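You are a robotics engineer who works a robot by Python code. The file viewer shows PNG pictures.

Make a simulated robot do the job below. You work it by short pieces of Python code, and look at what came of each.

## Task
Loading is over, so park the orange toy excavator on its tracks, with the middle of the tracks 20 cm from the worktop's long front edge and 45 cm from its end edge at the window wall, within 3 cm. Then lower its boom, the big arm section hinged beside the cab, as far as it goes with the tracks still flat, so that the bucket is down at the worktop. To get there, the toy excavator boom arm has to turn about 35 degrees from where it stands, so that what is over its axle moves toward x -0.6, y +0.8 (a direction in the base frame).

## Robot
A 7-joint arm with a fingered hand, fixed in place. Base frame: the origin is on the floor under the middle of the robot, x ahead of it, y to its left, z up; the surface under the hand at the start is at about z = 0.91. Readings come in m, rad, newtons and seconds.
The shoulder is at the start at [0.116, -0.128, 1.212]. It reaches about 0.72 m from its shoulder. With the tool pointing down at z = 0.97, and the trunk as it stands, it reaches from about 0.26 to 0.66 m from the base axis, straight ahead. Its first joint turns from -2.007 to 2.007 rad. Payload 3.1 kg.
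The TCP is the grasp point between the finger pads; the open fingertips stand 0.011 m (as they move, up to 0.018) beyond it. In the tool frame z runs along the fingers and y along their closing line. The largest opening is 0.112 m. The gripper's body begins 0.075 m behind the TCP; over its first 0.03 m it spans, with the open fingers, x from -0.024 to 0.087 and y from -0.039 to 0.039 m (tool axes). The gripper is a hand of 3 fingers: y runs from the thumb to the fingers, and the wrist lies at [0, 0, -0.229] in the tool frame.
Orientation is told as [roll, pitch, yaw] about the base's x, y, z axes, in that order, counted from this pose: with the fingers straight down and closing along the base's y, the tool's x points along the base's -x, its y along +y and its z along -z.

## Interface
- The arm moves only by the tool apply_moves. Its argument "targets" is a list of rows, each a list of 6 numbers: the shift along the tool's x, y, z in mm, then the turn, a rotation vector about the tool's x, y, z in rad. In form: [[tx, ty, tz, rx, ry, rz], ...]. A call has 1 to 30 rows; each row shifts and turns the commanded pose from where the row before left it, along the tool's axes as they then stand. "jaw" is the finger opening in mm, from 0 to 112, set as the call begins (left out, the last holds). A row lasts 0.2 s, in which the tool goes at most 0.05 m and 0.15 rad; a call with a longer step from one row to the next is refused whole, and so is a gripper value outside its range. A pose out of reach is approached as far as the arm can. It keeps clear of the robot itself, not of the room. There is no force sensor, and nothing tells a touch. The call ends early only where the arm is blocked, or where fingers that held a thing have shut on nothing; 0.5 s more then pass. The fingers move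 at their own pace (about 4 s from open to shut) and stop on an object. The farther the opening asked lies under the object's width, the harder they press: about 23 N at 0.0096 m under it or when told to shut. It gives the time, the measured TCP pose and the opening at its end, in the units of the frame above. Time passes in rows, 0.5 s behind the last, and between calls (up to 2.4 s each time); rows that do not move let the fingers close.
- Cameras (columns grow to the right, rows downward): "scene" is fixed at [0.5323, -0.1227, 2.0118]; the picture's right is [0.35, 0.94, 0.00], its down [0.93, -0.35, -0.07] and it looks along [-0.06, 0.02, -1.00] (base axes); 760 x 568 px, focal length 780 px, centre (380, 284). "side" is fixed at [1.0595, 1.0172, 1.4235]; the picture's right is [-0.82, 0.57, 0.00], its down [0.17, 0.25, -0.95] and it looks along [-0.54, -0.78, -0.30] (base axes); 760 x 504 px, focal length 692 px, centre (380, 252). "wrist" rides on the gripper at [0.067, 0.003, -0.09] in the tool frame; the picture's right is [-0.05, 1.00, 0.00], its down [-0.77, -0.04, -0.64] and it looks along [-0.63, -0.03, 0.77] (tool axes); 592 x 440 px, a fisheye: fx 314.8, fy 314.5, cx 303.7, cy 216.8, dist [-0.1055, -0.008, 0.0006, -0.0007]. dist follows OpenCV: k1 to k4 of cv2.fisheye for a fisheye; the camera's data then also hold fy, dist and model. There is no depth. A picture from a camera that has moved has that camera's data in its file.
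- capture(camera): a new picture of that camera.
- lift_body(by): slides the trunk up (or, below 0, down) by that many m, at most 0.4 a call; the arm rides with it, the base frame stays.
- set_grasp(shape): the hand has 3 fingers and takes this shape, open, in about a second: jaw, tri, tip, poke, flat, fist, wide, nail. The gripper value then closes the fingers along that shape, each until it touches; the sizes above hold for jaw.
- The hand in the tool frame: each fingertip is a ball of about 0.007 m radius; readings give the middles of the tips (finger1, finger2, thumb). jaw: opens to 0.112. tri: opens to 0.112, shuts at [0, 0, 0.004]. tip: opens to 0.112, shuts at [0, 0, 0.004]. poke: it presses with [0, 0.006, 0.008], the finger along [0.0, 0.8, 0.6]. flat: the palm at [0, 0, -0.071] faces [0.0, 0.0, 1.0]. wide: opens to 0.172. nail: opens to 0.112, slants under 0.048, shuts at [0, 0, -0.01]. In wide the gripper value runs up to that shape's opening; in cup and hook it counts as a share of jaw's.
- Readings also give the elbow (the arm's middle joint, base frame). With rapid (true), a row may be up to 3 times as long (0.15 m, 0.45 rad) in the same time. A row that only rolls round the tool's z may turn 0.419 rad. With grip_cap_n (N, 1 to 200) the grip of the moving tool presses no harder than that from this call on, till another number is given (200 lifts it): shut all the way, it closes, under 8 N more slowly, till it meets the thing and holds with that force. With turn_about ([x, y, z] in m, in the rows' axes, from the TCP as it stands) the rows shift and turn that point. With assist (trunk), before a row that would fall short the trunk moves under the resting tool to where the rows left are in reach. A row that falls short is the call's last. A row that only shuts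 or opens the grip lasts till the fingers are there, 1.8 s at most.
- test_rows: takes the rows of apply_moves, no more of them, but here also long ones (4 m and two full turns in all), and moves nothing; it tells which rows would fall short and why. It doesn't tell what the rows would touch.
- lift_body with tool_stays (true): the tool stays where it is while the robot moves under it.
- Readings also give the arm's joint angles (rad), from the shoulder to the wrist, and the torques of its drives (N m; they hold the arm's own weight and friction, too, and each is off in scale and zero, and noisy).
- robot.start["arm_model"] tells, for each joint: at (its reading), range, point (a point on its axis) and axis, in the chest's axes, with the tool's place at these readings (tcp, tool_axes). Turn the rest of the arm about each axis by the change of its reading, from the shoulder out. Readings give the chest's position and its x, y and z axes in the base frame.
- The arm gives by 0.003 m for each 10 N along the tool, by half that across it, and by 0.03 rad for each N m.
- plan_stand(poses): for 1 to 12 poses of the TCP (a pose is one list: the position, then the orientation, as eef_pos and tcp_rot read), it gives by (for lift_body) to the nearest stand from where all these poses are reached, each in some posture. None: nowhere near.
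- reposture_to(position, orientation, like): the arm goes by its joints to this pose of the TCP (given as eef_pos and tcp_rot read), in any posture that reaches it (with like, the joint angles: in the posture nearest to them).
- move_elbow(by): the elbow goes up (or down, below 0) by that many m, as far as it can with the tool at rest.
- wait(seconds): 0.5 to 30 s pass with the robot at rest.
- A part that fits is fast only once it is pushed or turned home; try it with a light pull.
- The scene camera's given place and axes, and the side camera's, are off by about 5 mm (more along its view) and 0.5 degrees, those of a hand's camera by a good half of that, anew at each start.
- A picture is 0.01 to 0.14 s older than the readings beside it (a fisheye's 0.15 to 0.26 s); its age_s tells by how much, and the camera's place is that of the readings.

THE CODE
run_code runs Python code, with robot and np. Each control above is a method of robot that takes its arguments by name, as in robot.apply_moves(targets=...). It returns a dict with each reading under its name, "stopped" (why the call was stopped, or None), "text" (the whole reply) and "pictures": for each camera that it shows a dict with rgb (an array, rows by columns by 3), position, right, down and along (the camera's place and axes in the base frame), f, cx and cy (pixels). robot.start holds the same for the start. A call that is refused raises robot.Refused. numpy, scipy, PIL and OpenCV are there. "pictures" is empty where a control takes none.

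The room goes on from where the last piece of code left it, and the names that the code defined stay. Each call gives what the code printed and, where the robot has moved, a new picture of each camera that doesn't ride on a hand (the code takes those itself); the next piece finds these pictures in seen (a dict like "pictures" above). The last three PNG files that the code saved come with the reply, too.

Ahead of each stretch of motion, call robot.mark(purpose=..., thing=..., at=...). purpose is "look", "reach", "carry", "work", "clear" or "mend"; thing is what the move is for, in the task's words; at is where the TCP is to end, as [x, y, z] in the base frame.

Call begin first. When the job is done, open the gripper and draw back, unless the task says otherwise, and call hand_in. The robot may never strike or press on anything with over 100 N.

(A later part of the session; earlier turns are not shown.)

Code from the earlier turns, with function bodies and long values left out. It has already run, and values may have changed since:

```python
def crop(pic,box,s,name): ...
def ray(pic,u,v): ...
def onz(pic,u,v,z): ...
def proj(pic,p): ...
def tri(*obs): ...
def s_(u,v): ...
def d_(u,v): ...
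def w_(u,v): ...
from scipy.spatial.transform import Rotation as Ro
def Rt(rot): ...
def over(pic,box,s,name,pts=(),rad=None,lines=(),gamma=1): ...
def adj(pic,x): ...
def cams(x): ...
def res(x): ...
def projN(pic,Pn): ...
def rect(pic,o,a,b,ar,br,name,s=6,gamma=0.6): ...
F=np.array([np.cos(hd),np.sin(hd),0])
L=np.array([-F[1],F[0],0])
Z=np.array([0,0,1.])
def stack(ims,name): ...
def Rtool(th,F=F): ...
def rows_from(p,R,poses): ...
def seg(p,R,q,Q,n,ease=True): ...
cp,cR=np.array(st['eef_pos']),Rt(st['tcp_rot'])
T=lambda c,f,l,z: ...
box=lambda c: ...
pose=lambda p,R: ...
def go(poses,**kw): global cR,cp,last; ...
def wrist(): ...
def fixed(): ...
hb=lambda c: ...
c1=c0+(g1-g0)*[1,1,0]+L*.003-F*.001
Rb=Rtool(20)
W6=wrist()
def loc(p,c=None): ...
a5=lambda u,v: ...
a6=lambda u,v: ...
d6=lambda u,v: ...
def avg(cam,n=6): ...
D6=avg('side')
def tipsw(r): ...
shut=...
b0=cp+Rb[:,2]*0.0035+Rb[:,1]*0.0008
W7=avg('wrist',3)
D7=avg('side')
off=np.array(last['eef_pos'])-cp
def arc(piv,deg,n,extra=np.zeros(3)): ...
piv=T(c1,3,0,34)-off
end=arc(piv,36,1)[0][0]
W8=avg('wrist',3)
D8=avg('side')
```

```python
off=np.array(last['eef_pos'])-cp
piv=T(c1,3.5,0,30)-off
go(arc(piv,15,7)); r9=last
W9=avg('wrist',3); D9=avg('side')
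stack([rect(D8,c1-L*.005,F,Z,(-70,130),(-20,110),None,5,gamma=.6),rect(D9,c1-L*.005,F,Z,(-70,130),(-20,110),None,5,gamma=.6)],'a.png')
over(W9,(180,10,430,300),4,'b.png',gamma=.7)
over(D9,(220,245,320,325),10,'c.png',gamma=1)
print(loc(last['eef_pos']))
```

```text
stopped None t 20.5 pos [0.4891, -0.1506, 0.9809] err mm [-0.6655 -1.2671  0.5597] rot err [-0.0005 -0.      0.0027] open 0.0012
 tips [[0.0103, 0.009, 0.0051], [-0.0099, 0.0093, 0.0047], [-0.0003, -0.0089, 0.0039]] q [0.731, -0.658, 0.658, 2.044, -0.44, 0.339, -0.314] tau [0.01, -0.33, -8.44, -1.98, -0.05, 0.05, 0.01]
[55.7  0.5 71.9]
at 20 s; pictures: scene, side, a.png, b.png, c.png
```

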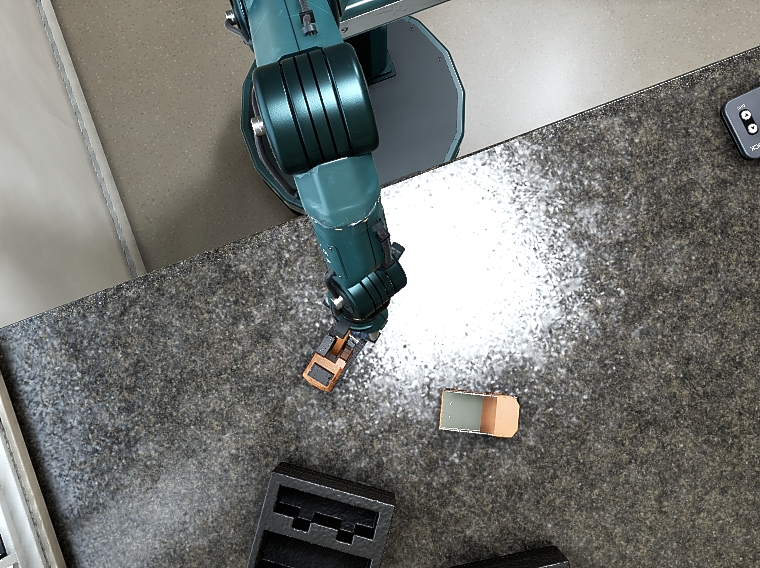

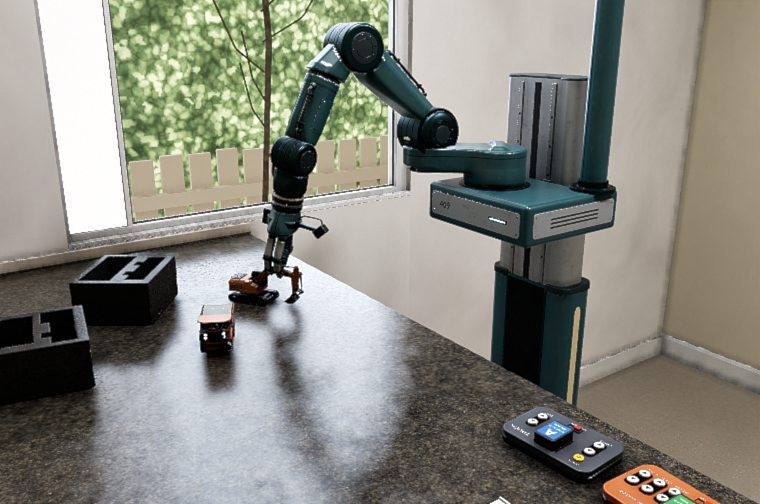

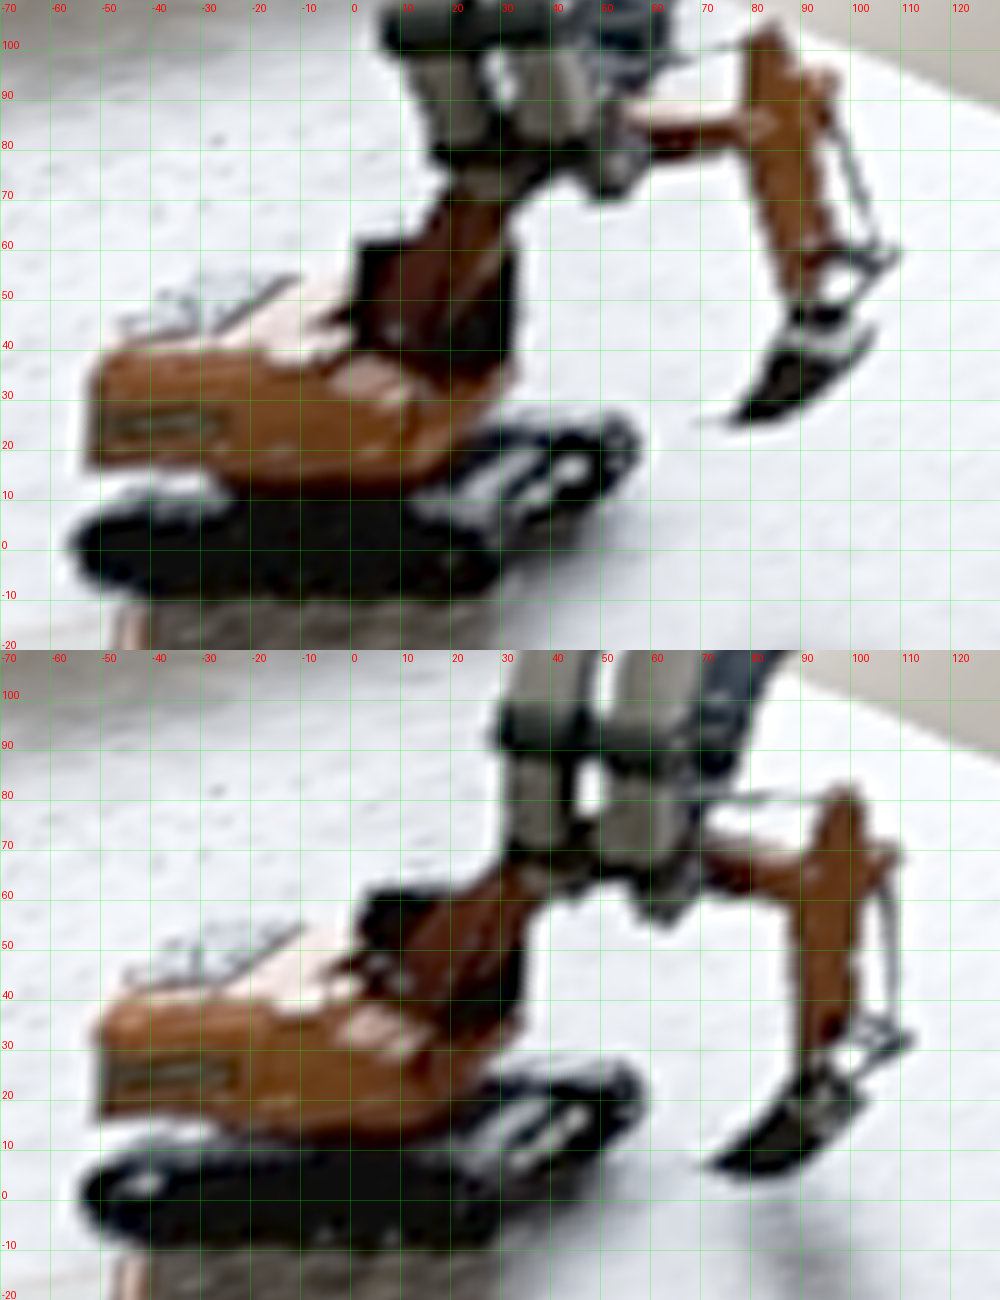

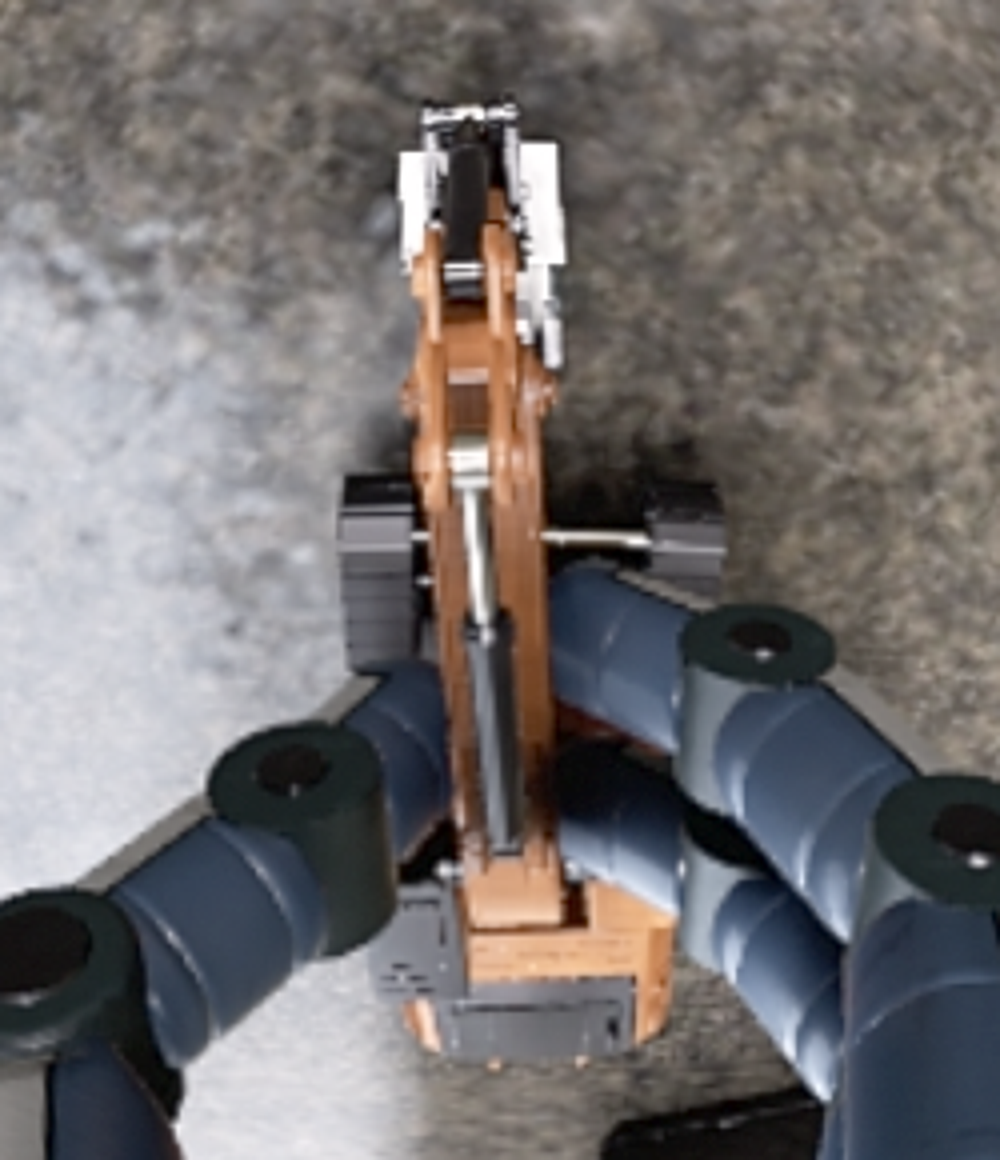

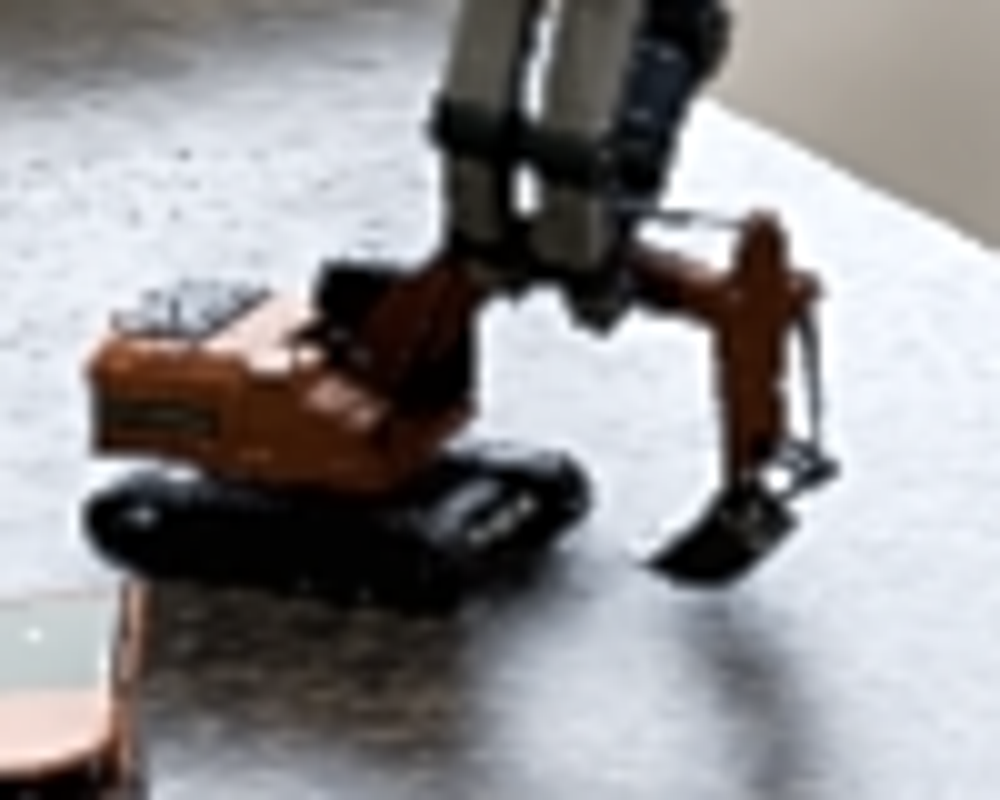

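```python
off=np.array(last['eef_pos'])-cp
piv=T(c1,4,0,30)-off
go(arc(piv,5,4)); r10=last
W10=avg('wrist',3); D10=avg('side')
stack([rect(D9,c1-L*.005,F,Z,(-70,130),(-20,110),None,5,gamma=.6),rect(D10,c1-L*.005,F,Z,(-70,130),(-20,110),None,5,gamma=.6)],'a.png')
over(W10,(180,10,430,300),4,'b.png',gamma=.7)
over(D10,(220,245,320,325),10,'c.png',gamma=1)
print(loc(last['eef_pos']))
```

```text
stopped None t 21.7 pos [0.4875, -0.1464, 0.9767] err mm [-0.1731  0.1834  1.0239] rot err [-0.0038 -0.0007  0.0007] open 0.0018
 tips [[0.0098, 0.008, 0.0048], [-0.0099, 0.0093, 0.0047], [-0.0003, -0.0089, 0.0039]] q [0.796, -0.808, 0.674, 2.08, -0.813, 0.307, 0.134] tau [-0.64, -0.36, -6.49, -1.26, 0.05, -0.28, 0.01]
[60.  -0.8 67.7]
at 22 s; pictures: scene, side, a.png, b.png, c.png
```

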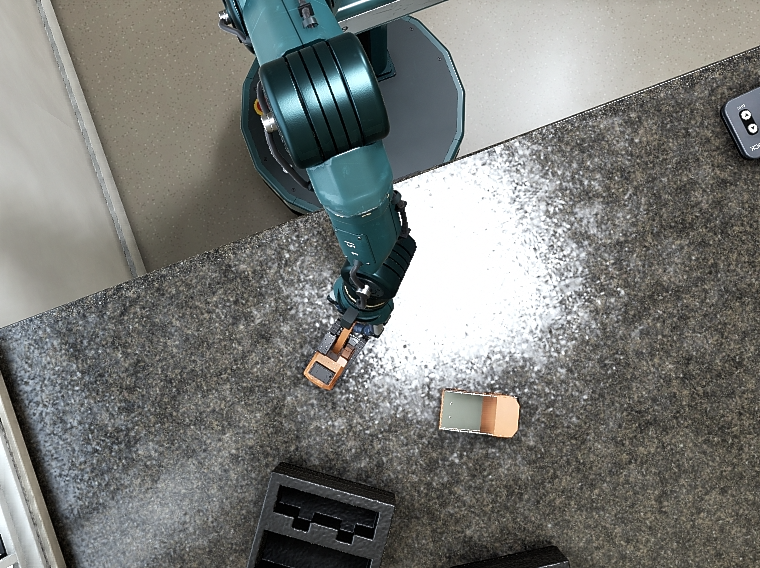

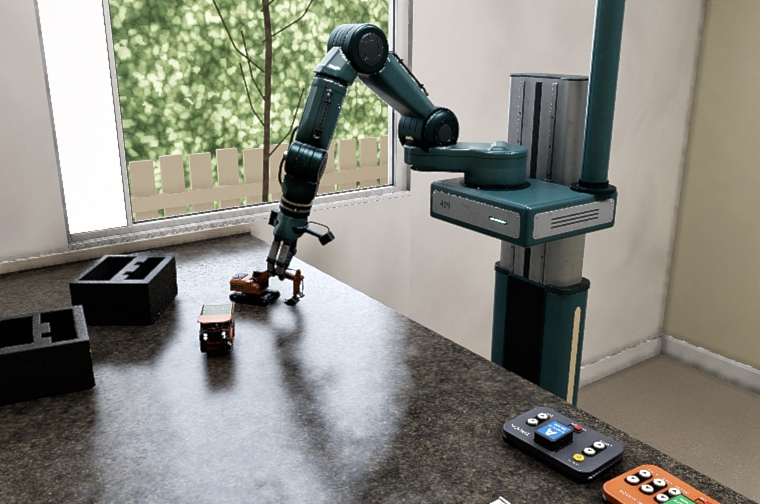

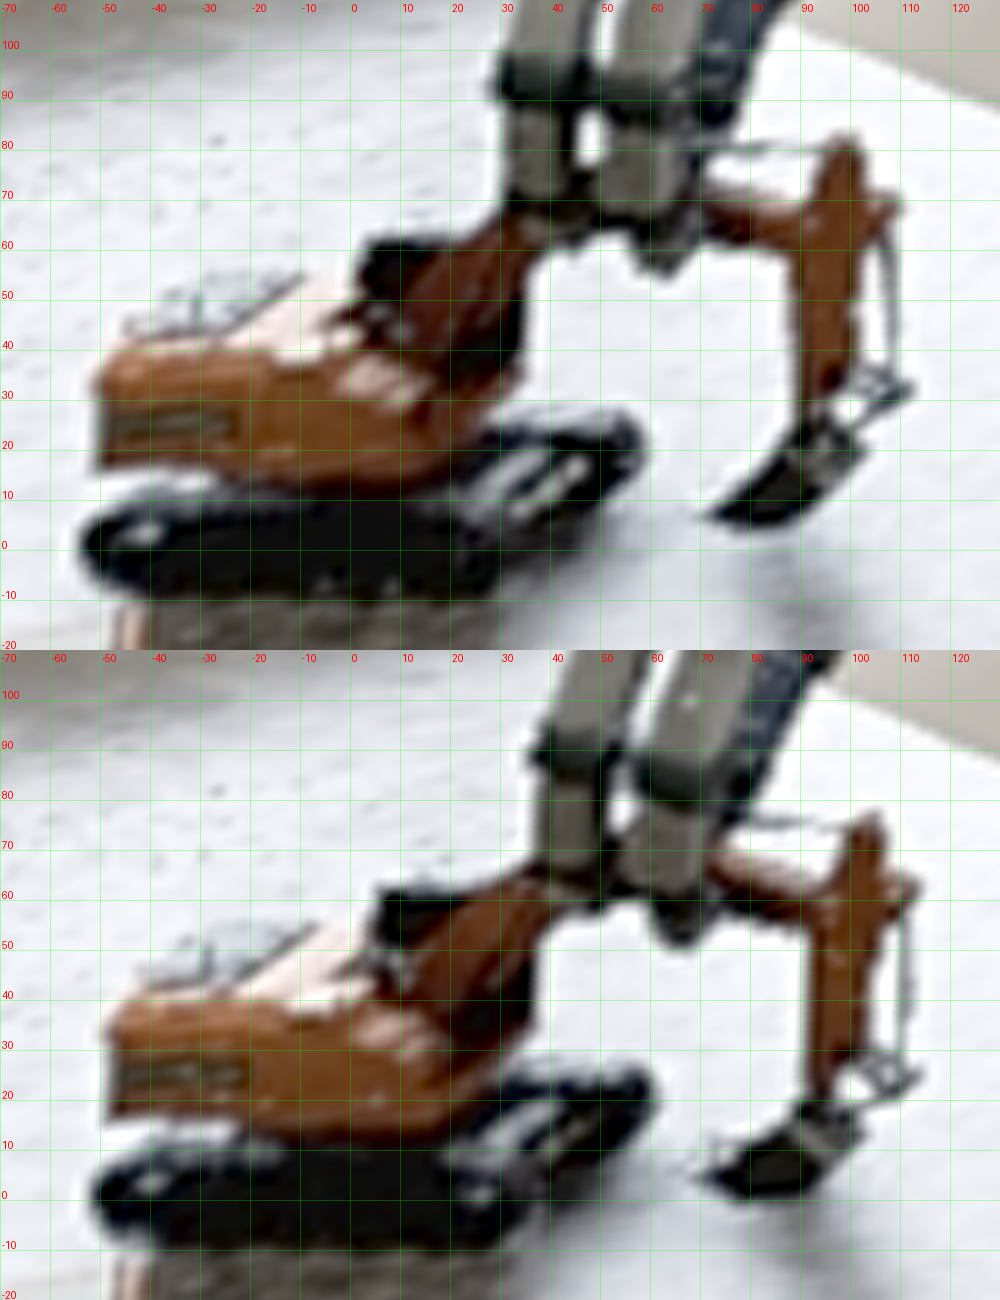

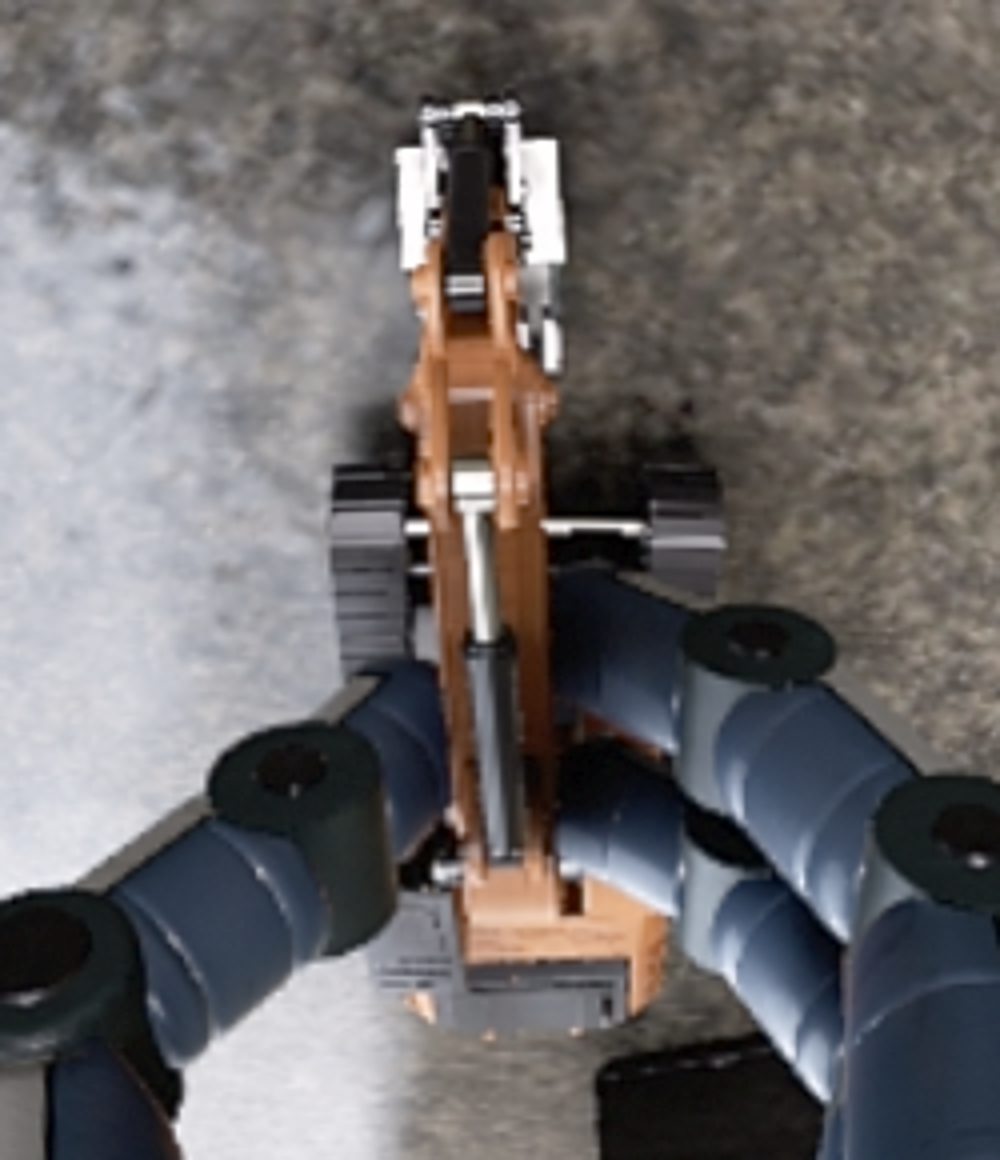

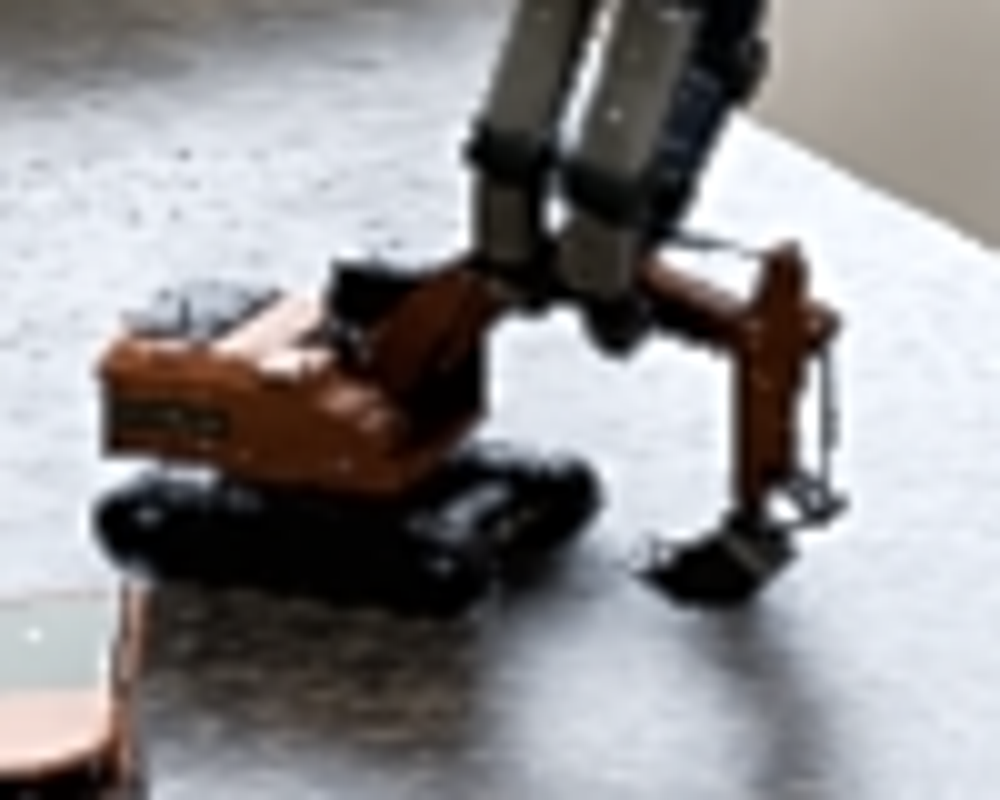

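```python
a10=lambda u,v:(180+u/4-.5,10+v/4-.5)
for k,uv,z in [('bucket L',(397,150),18),('bucket R',(557,141),18),('tooth R',(560,372),7),('trackL',(333,527),9),('trackR',(724,527),9)]:
    print(k,loc(onz(W10,*a10(*uv),.909+z/1000)))
ims=[]
for Dk in (D9,D10):
    ims.append(rect(Dk,c1-L*.0085,F,Z,(40,120),(-20,30),None,12,gamma=1))
stack(ims,'a.png')
stack([rect(Dk,c1-L*.026,F,Z,(-50,50),(-10,30),None,10,gamma=.6) for Dk in (D6,D10)],'b.png')
g=D10['rgb'].mean(2); np.set_printoptions(linewidth=200)
print(g[300:313,284:300].round().astype(int)); print(D9['rgb'].mean(2)[300:313,284:300].round().astype(int))
```

```text
bucket L [99.   8.3 18. ]
bucket R [99.1 -8.1 18. ]
tooth R [60.2 -8.3  7. ]
trackL [37.1 23.3  9. ]
trackR [ 34.2 -30.8   9. ]
[[184 132 176  82  12   0   0   1   7  32  59  44  26  29  40 121]
 [158  84  82  31   0   2   4   4   3   5  29  55  47  40 102 197]
 [ 68  21   1   0   1   4   5   4   4   3   2  25  56 104 192 232]
 [120  62  13   0   1   4   4   4   4   2   0  20  96 184 202 206]
 [188 151  85  23   0   0   0   0   0   0   9  69 158 196 200 203]
 [190 187 170  99  65  60  35  28  22  27  45  88 139 175 192 204]
 [187 184 181 179 159 145 100  85  67  65  69  91 126 153 171 189]
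 [185 179 171 164 149 131 115 103  81  71  76  97 128 150 157 178]
 [188 181 177 163 144 130 117 102  83  73  79  95 120 141 160 184]
 [202 198 193 182 160 138 126 114 103  87  90 103 116 132 153 177]
 [205 197 191 185 171 154 132 115 101  91  91  96 104 115 127 154]
 [211 204 199 194 177 165 153 130 104  92  86  90 105 112 127 152]
 [214 210 205 202 185 174 172 158 139 117  99  96 102 109 123 144]]
[[211 127  57  10   0   5   5   5   5   4   0  32 108 199 241 233]
 [119  49   2   0   0   4   5   4   1   0  25 109 208 238 230 224]
 [195 136  86  30  11   1   0   0  14  48 108 198 230 228 227 228]
 [209 206 195 116  91  74  63  61  79 134 194 204 217 219 216 220]
 [206 202 208 199 190 175 155 148 153 170 181 193 212 219 219 222]
 [201 192 193 176 165 158 144 134 138 163 163 172 198 208 213 222]
 [199 193 188 173 158 139 126 115 118 148 159 169 183 186 191 206]
 [197 189 183 171 159 144 140 132 125 141 151 161 174 179 183 198]
 [197 189 183 171 153 141 133 124 116 122 133 137 153 171 190 204]
 [208 202 196 183 161 141 133 127 123 115 125 136 147 163 182 198]
 [209 200 193 186 172 154 135 120 112 108 114 122 131 143 158 176]
 [213 204 198 193 173 158 145 122  99  94  95 103 122 131 148 172]
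 [214 209 203 199 178 163 154 136 124 106  96  98 110 124 146 165]]
at 22 s; pictures: a.png, b.png
```

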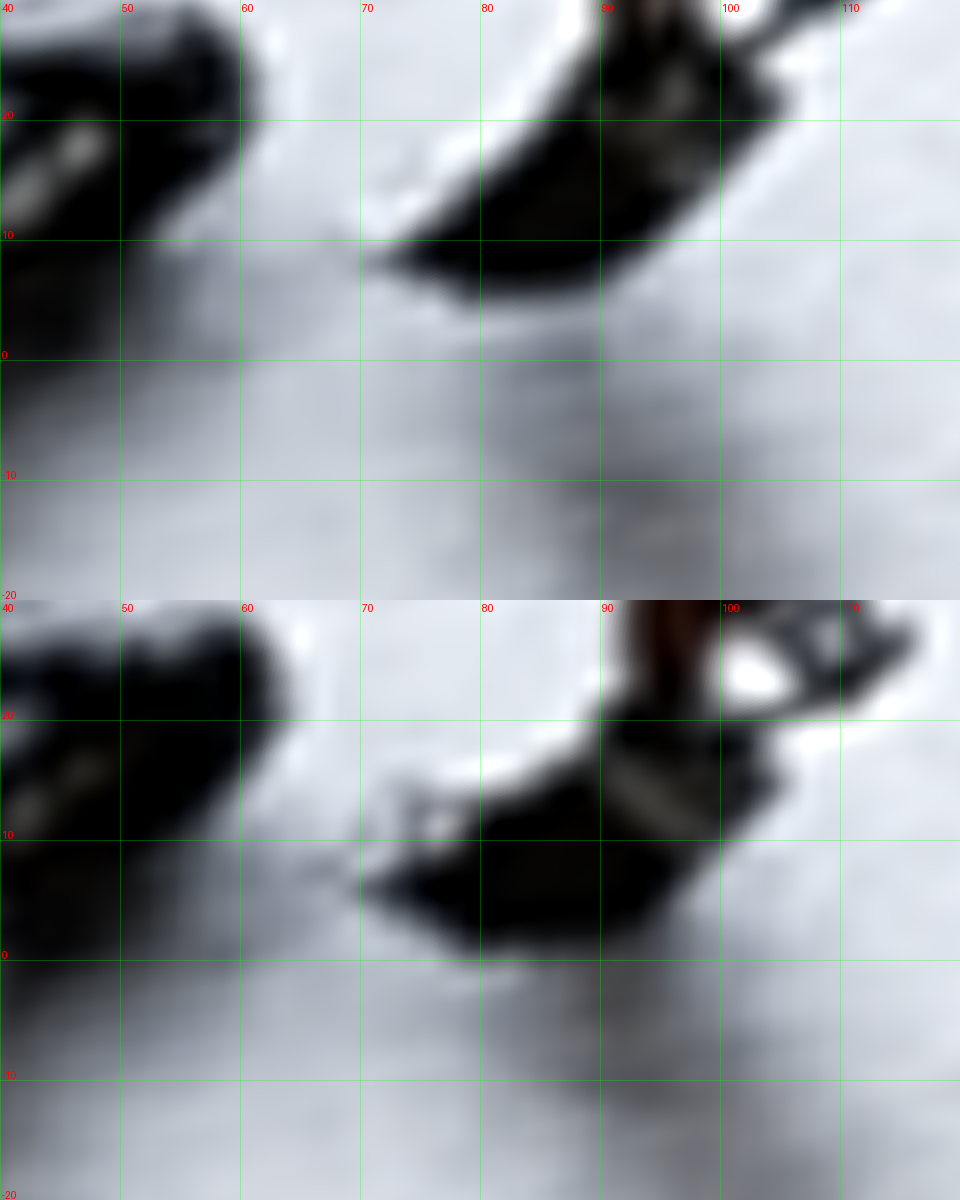

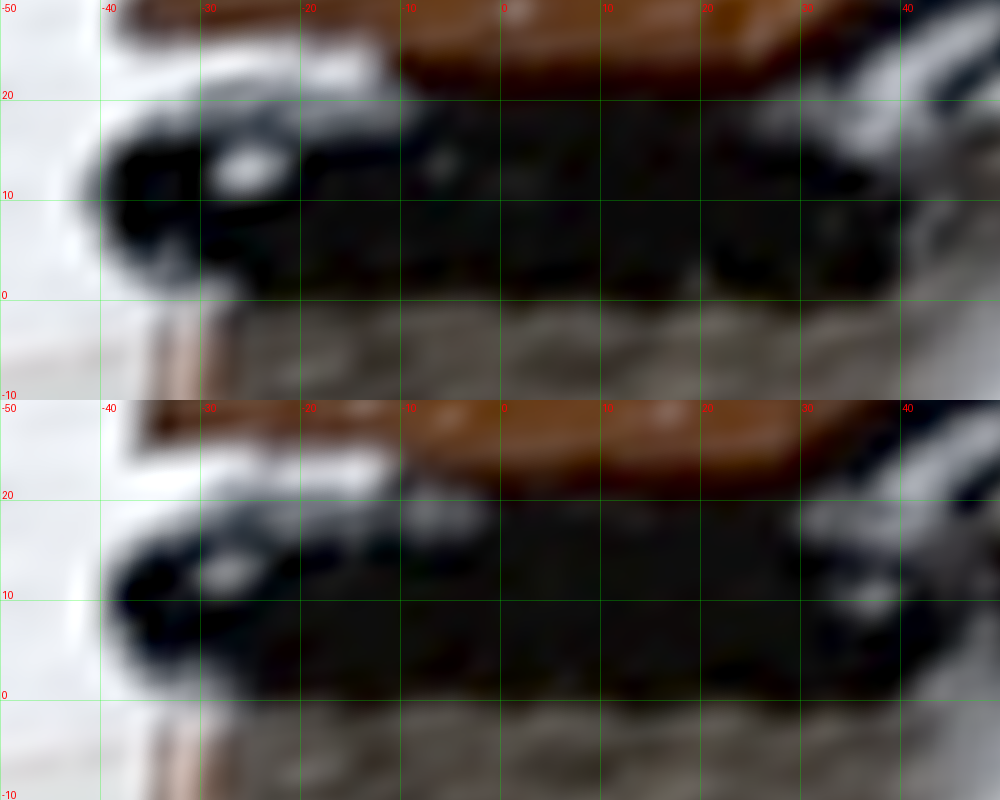

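```python
endp=np.array([0.42,-0.13,1.12]); Re=Rtool(0)
robot.mark(purpose='clear',thing='toy excavator boom',at=[float(a) for a in endp])
p0=cp.copy(); mid=p0-cR[:,2]*0.085
path=[]
for q,Q in seg(cp,cR,endp,Re,9):
    t=np.linalg.norm(q-p0)/np.linalg.norm(endp-p0); path.append(((1-t)**2*p0+2*t*(1-t)*mid+t*t*endp,Q))
print([loc(p).tolist() for p,_ in path])
print(robot.test_rows(targets=rows_from(cp,cR,path))['text'][:80])
go([(cp,cR)],jaw=32)
D11=avg('side')
diff=np.abs(D11['rgb'].mean(2)[298:307,284:300]-D10['rgb'].mean(2)[298:307,284:300]).mean()
ref=np.abs(D9['rgb'].mean(2)[298:307,284:300]-D10['rgb'].mean(2)[298:307,284:300]).mean()
print('bucket change',diff,'against 5 mm:',ref)
if diff<0.4*ref and last['opening']>0.025:
    go(path,jaw=80)
    W12=avg('wrist',3); D12=avg('side'); S12=avg('scene',3)
    over(W12,(0,0,592,440),2,'b.png',gamma=.8)
    rect(S12,c1+Z*.012,F,L,(-70,130),(-50,50),'c.png',5)
else: D12=D11
stack([rect(Dk,c1-L*.0085,F,Z,(-70,130),(-20,100),None,5,gamma=.7) for Dk in (D10,D12)],'a.png')
```

```text
[[63.2, -0.6, 78.5], [68.1, 0.5, 94.6], [74.3, 3.0, 113.4], [81.3, 7.3, 133.5], [88.8, 13.4, 153.5], [96.3, 20.9, 172.2], [103.4, 29.1, 188.6], [109.5, 36.9, 201.8], [113.9, 43.0, 211.0]]
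every row is in reach
fingertips at the last pose, as now bent (base frame): [[0
stopped None t 23.0 pos [0.488, -0.1451, 0.9743] err mm [ 0.3269  1.4834 -1.3761] rot err [-0.0018  0.0013  0.0007] open 0.0327
 tips [[0.0097, 0.023, 0.0041], [-0.0098, 0.022, 0.0041], [-0.0005, -0.024, 0.0028]] q [0.798, -0.81, 0.681, 2.079, -0.815, 0.305, 0.136] tau [-0.14, 0.0, -8.15, -2.41, -0.02, 0.04, -0.03]
bucket change 4.976851851851852 against 5 mm: 66.3912037037037
stopped None t 25.3 pos [0.4196, -0.1298, 1.1189] err mm [-0.4  0.2 -1.1] rot err [-0.002   0.003  -0.0003] open 0.0795
 tips [[0.0096, 0.0458, 0.0053], [-0.01, 0.0469, 0.0037], [0.0003, -0.047, 0.0039]] q [0.796, -0.681, 0.12, 2.112, 0.003, 0.909, -0.768] tau [-0.45, 0.24, -5.34, -3.61, -0.08, 0.08, -0.03]
at 25 s; pictures: scene, side, b.png, c.png, a.png
```

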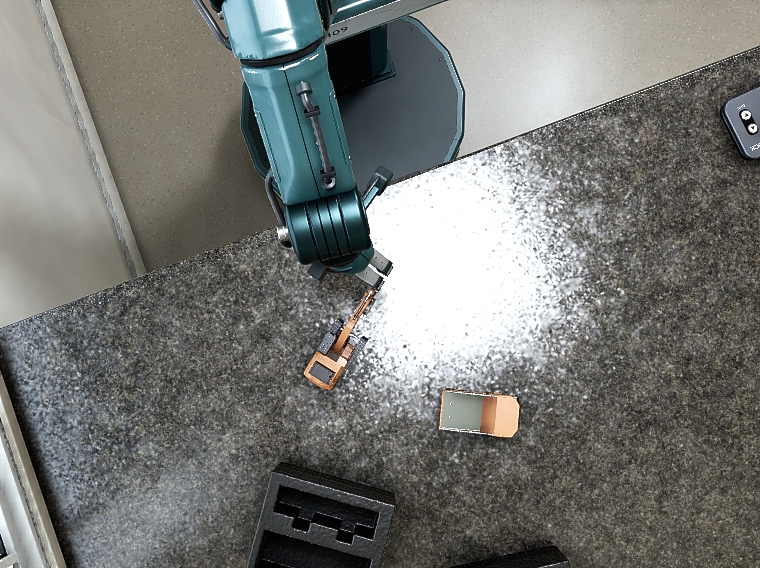

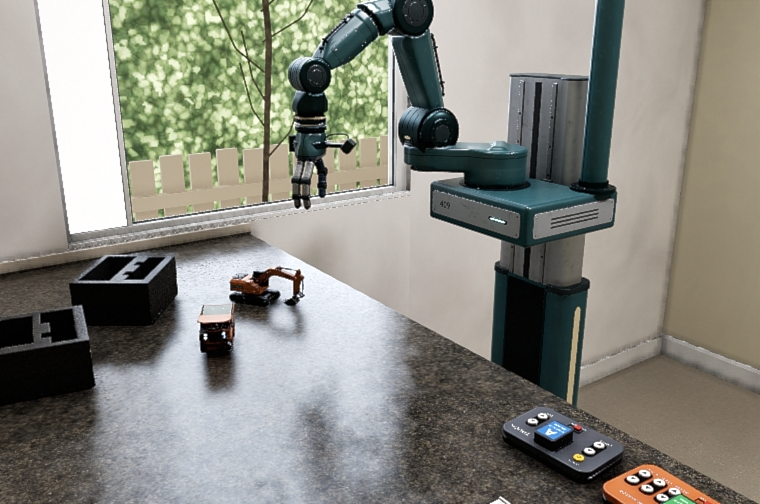

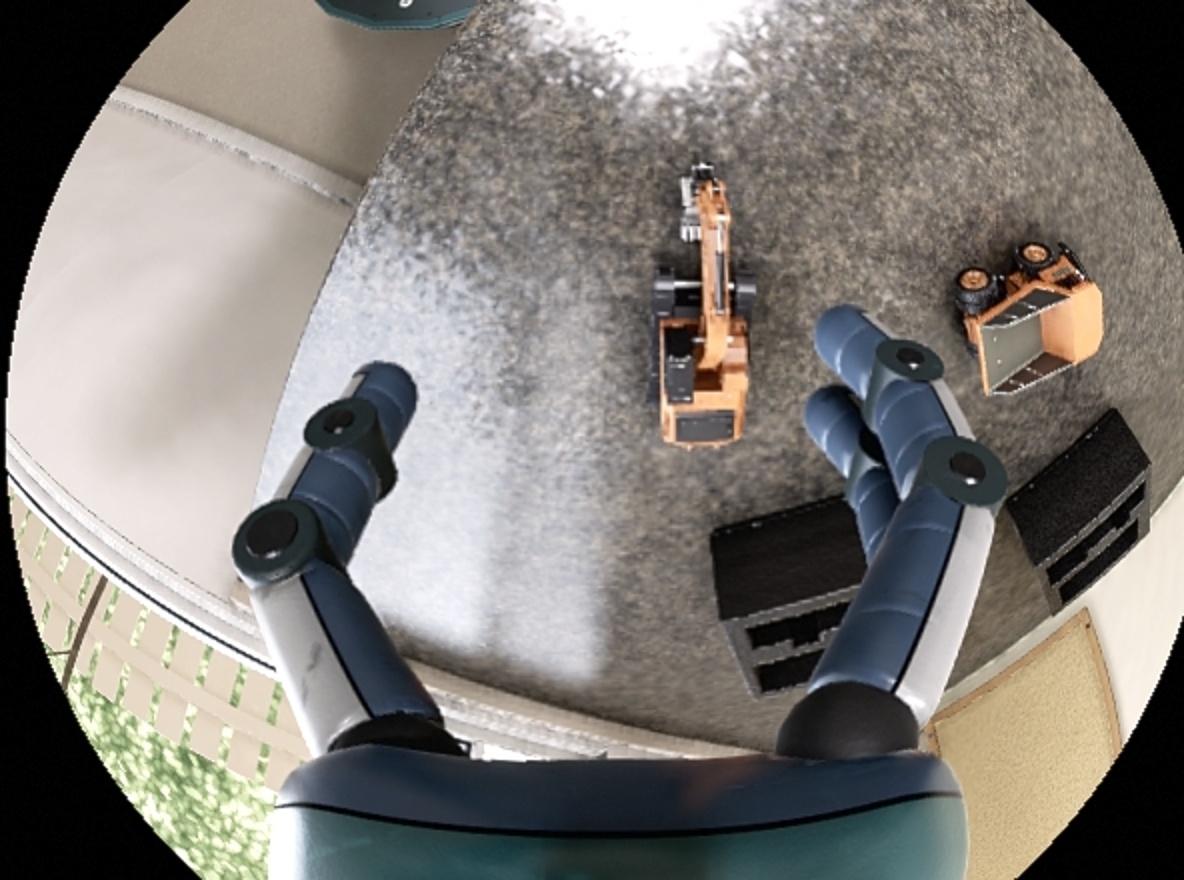

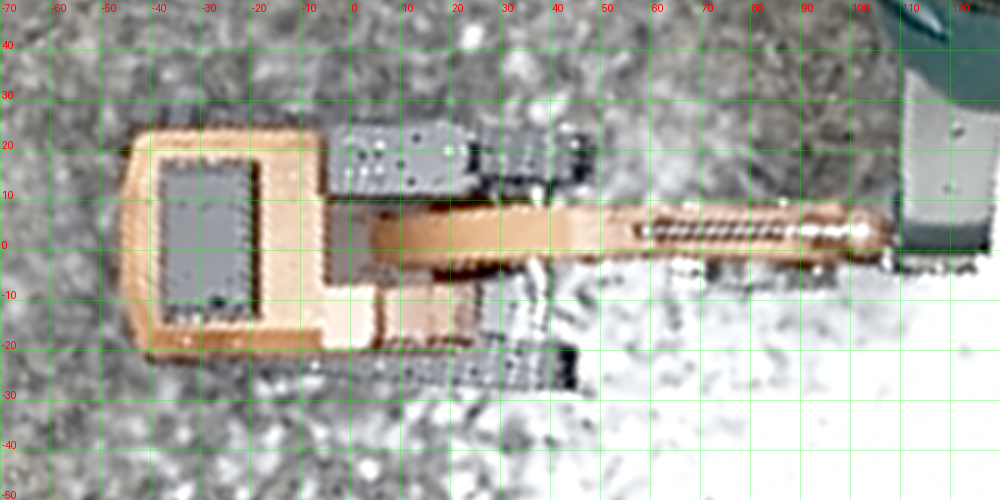

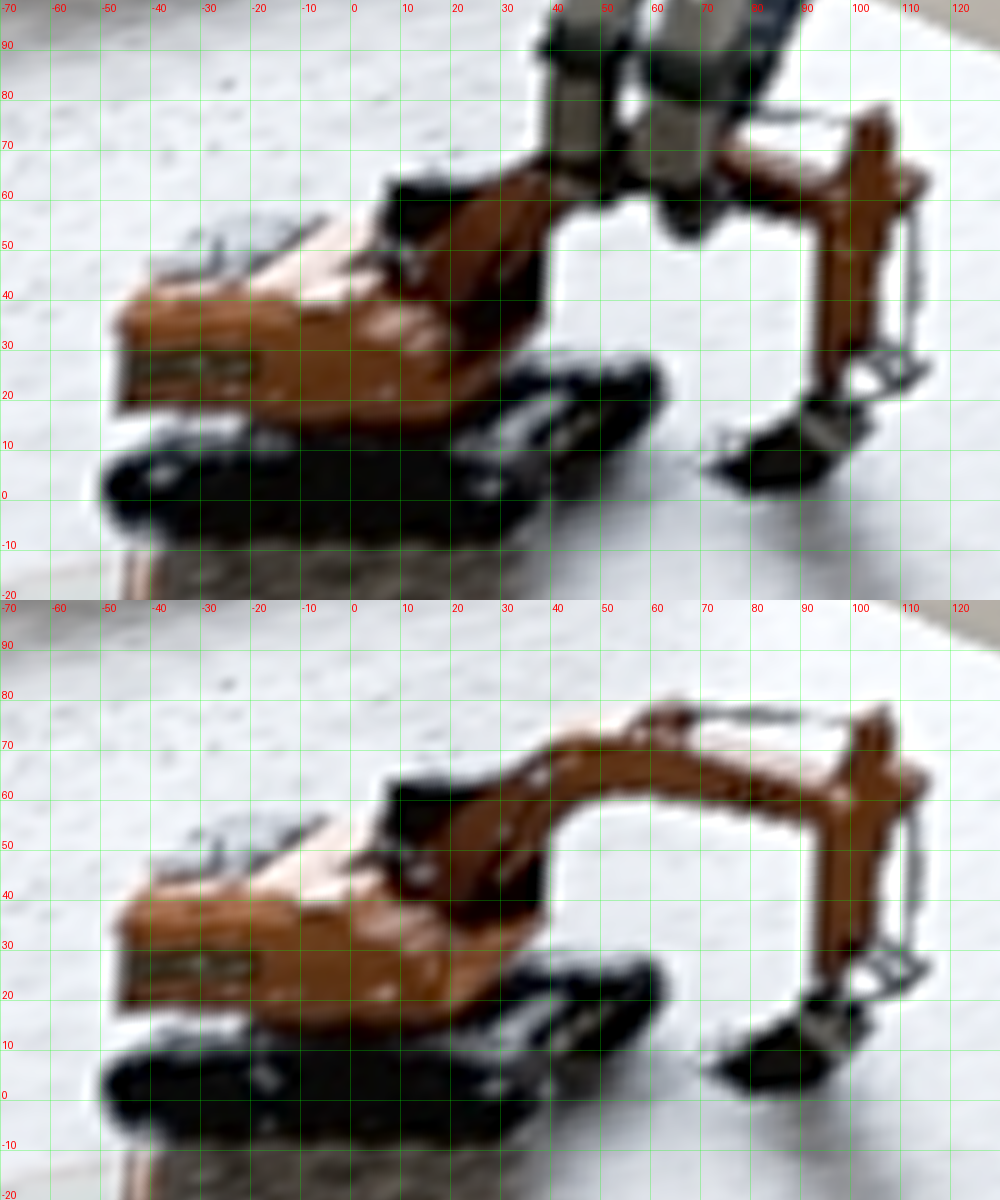

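Request:
hand_in()

```text
Handed in.
```

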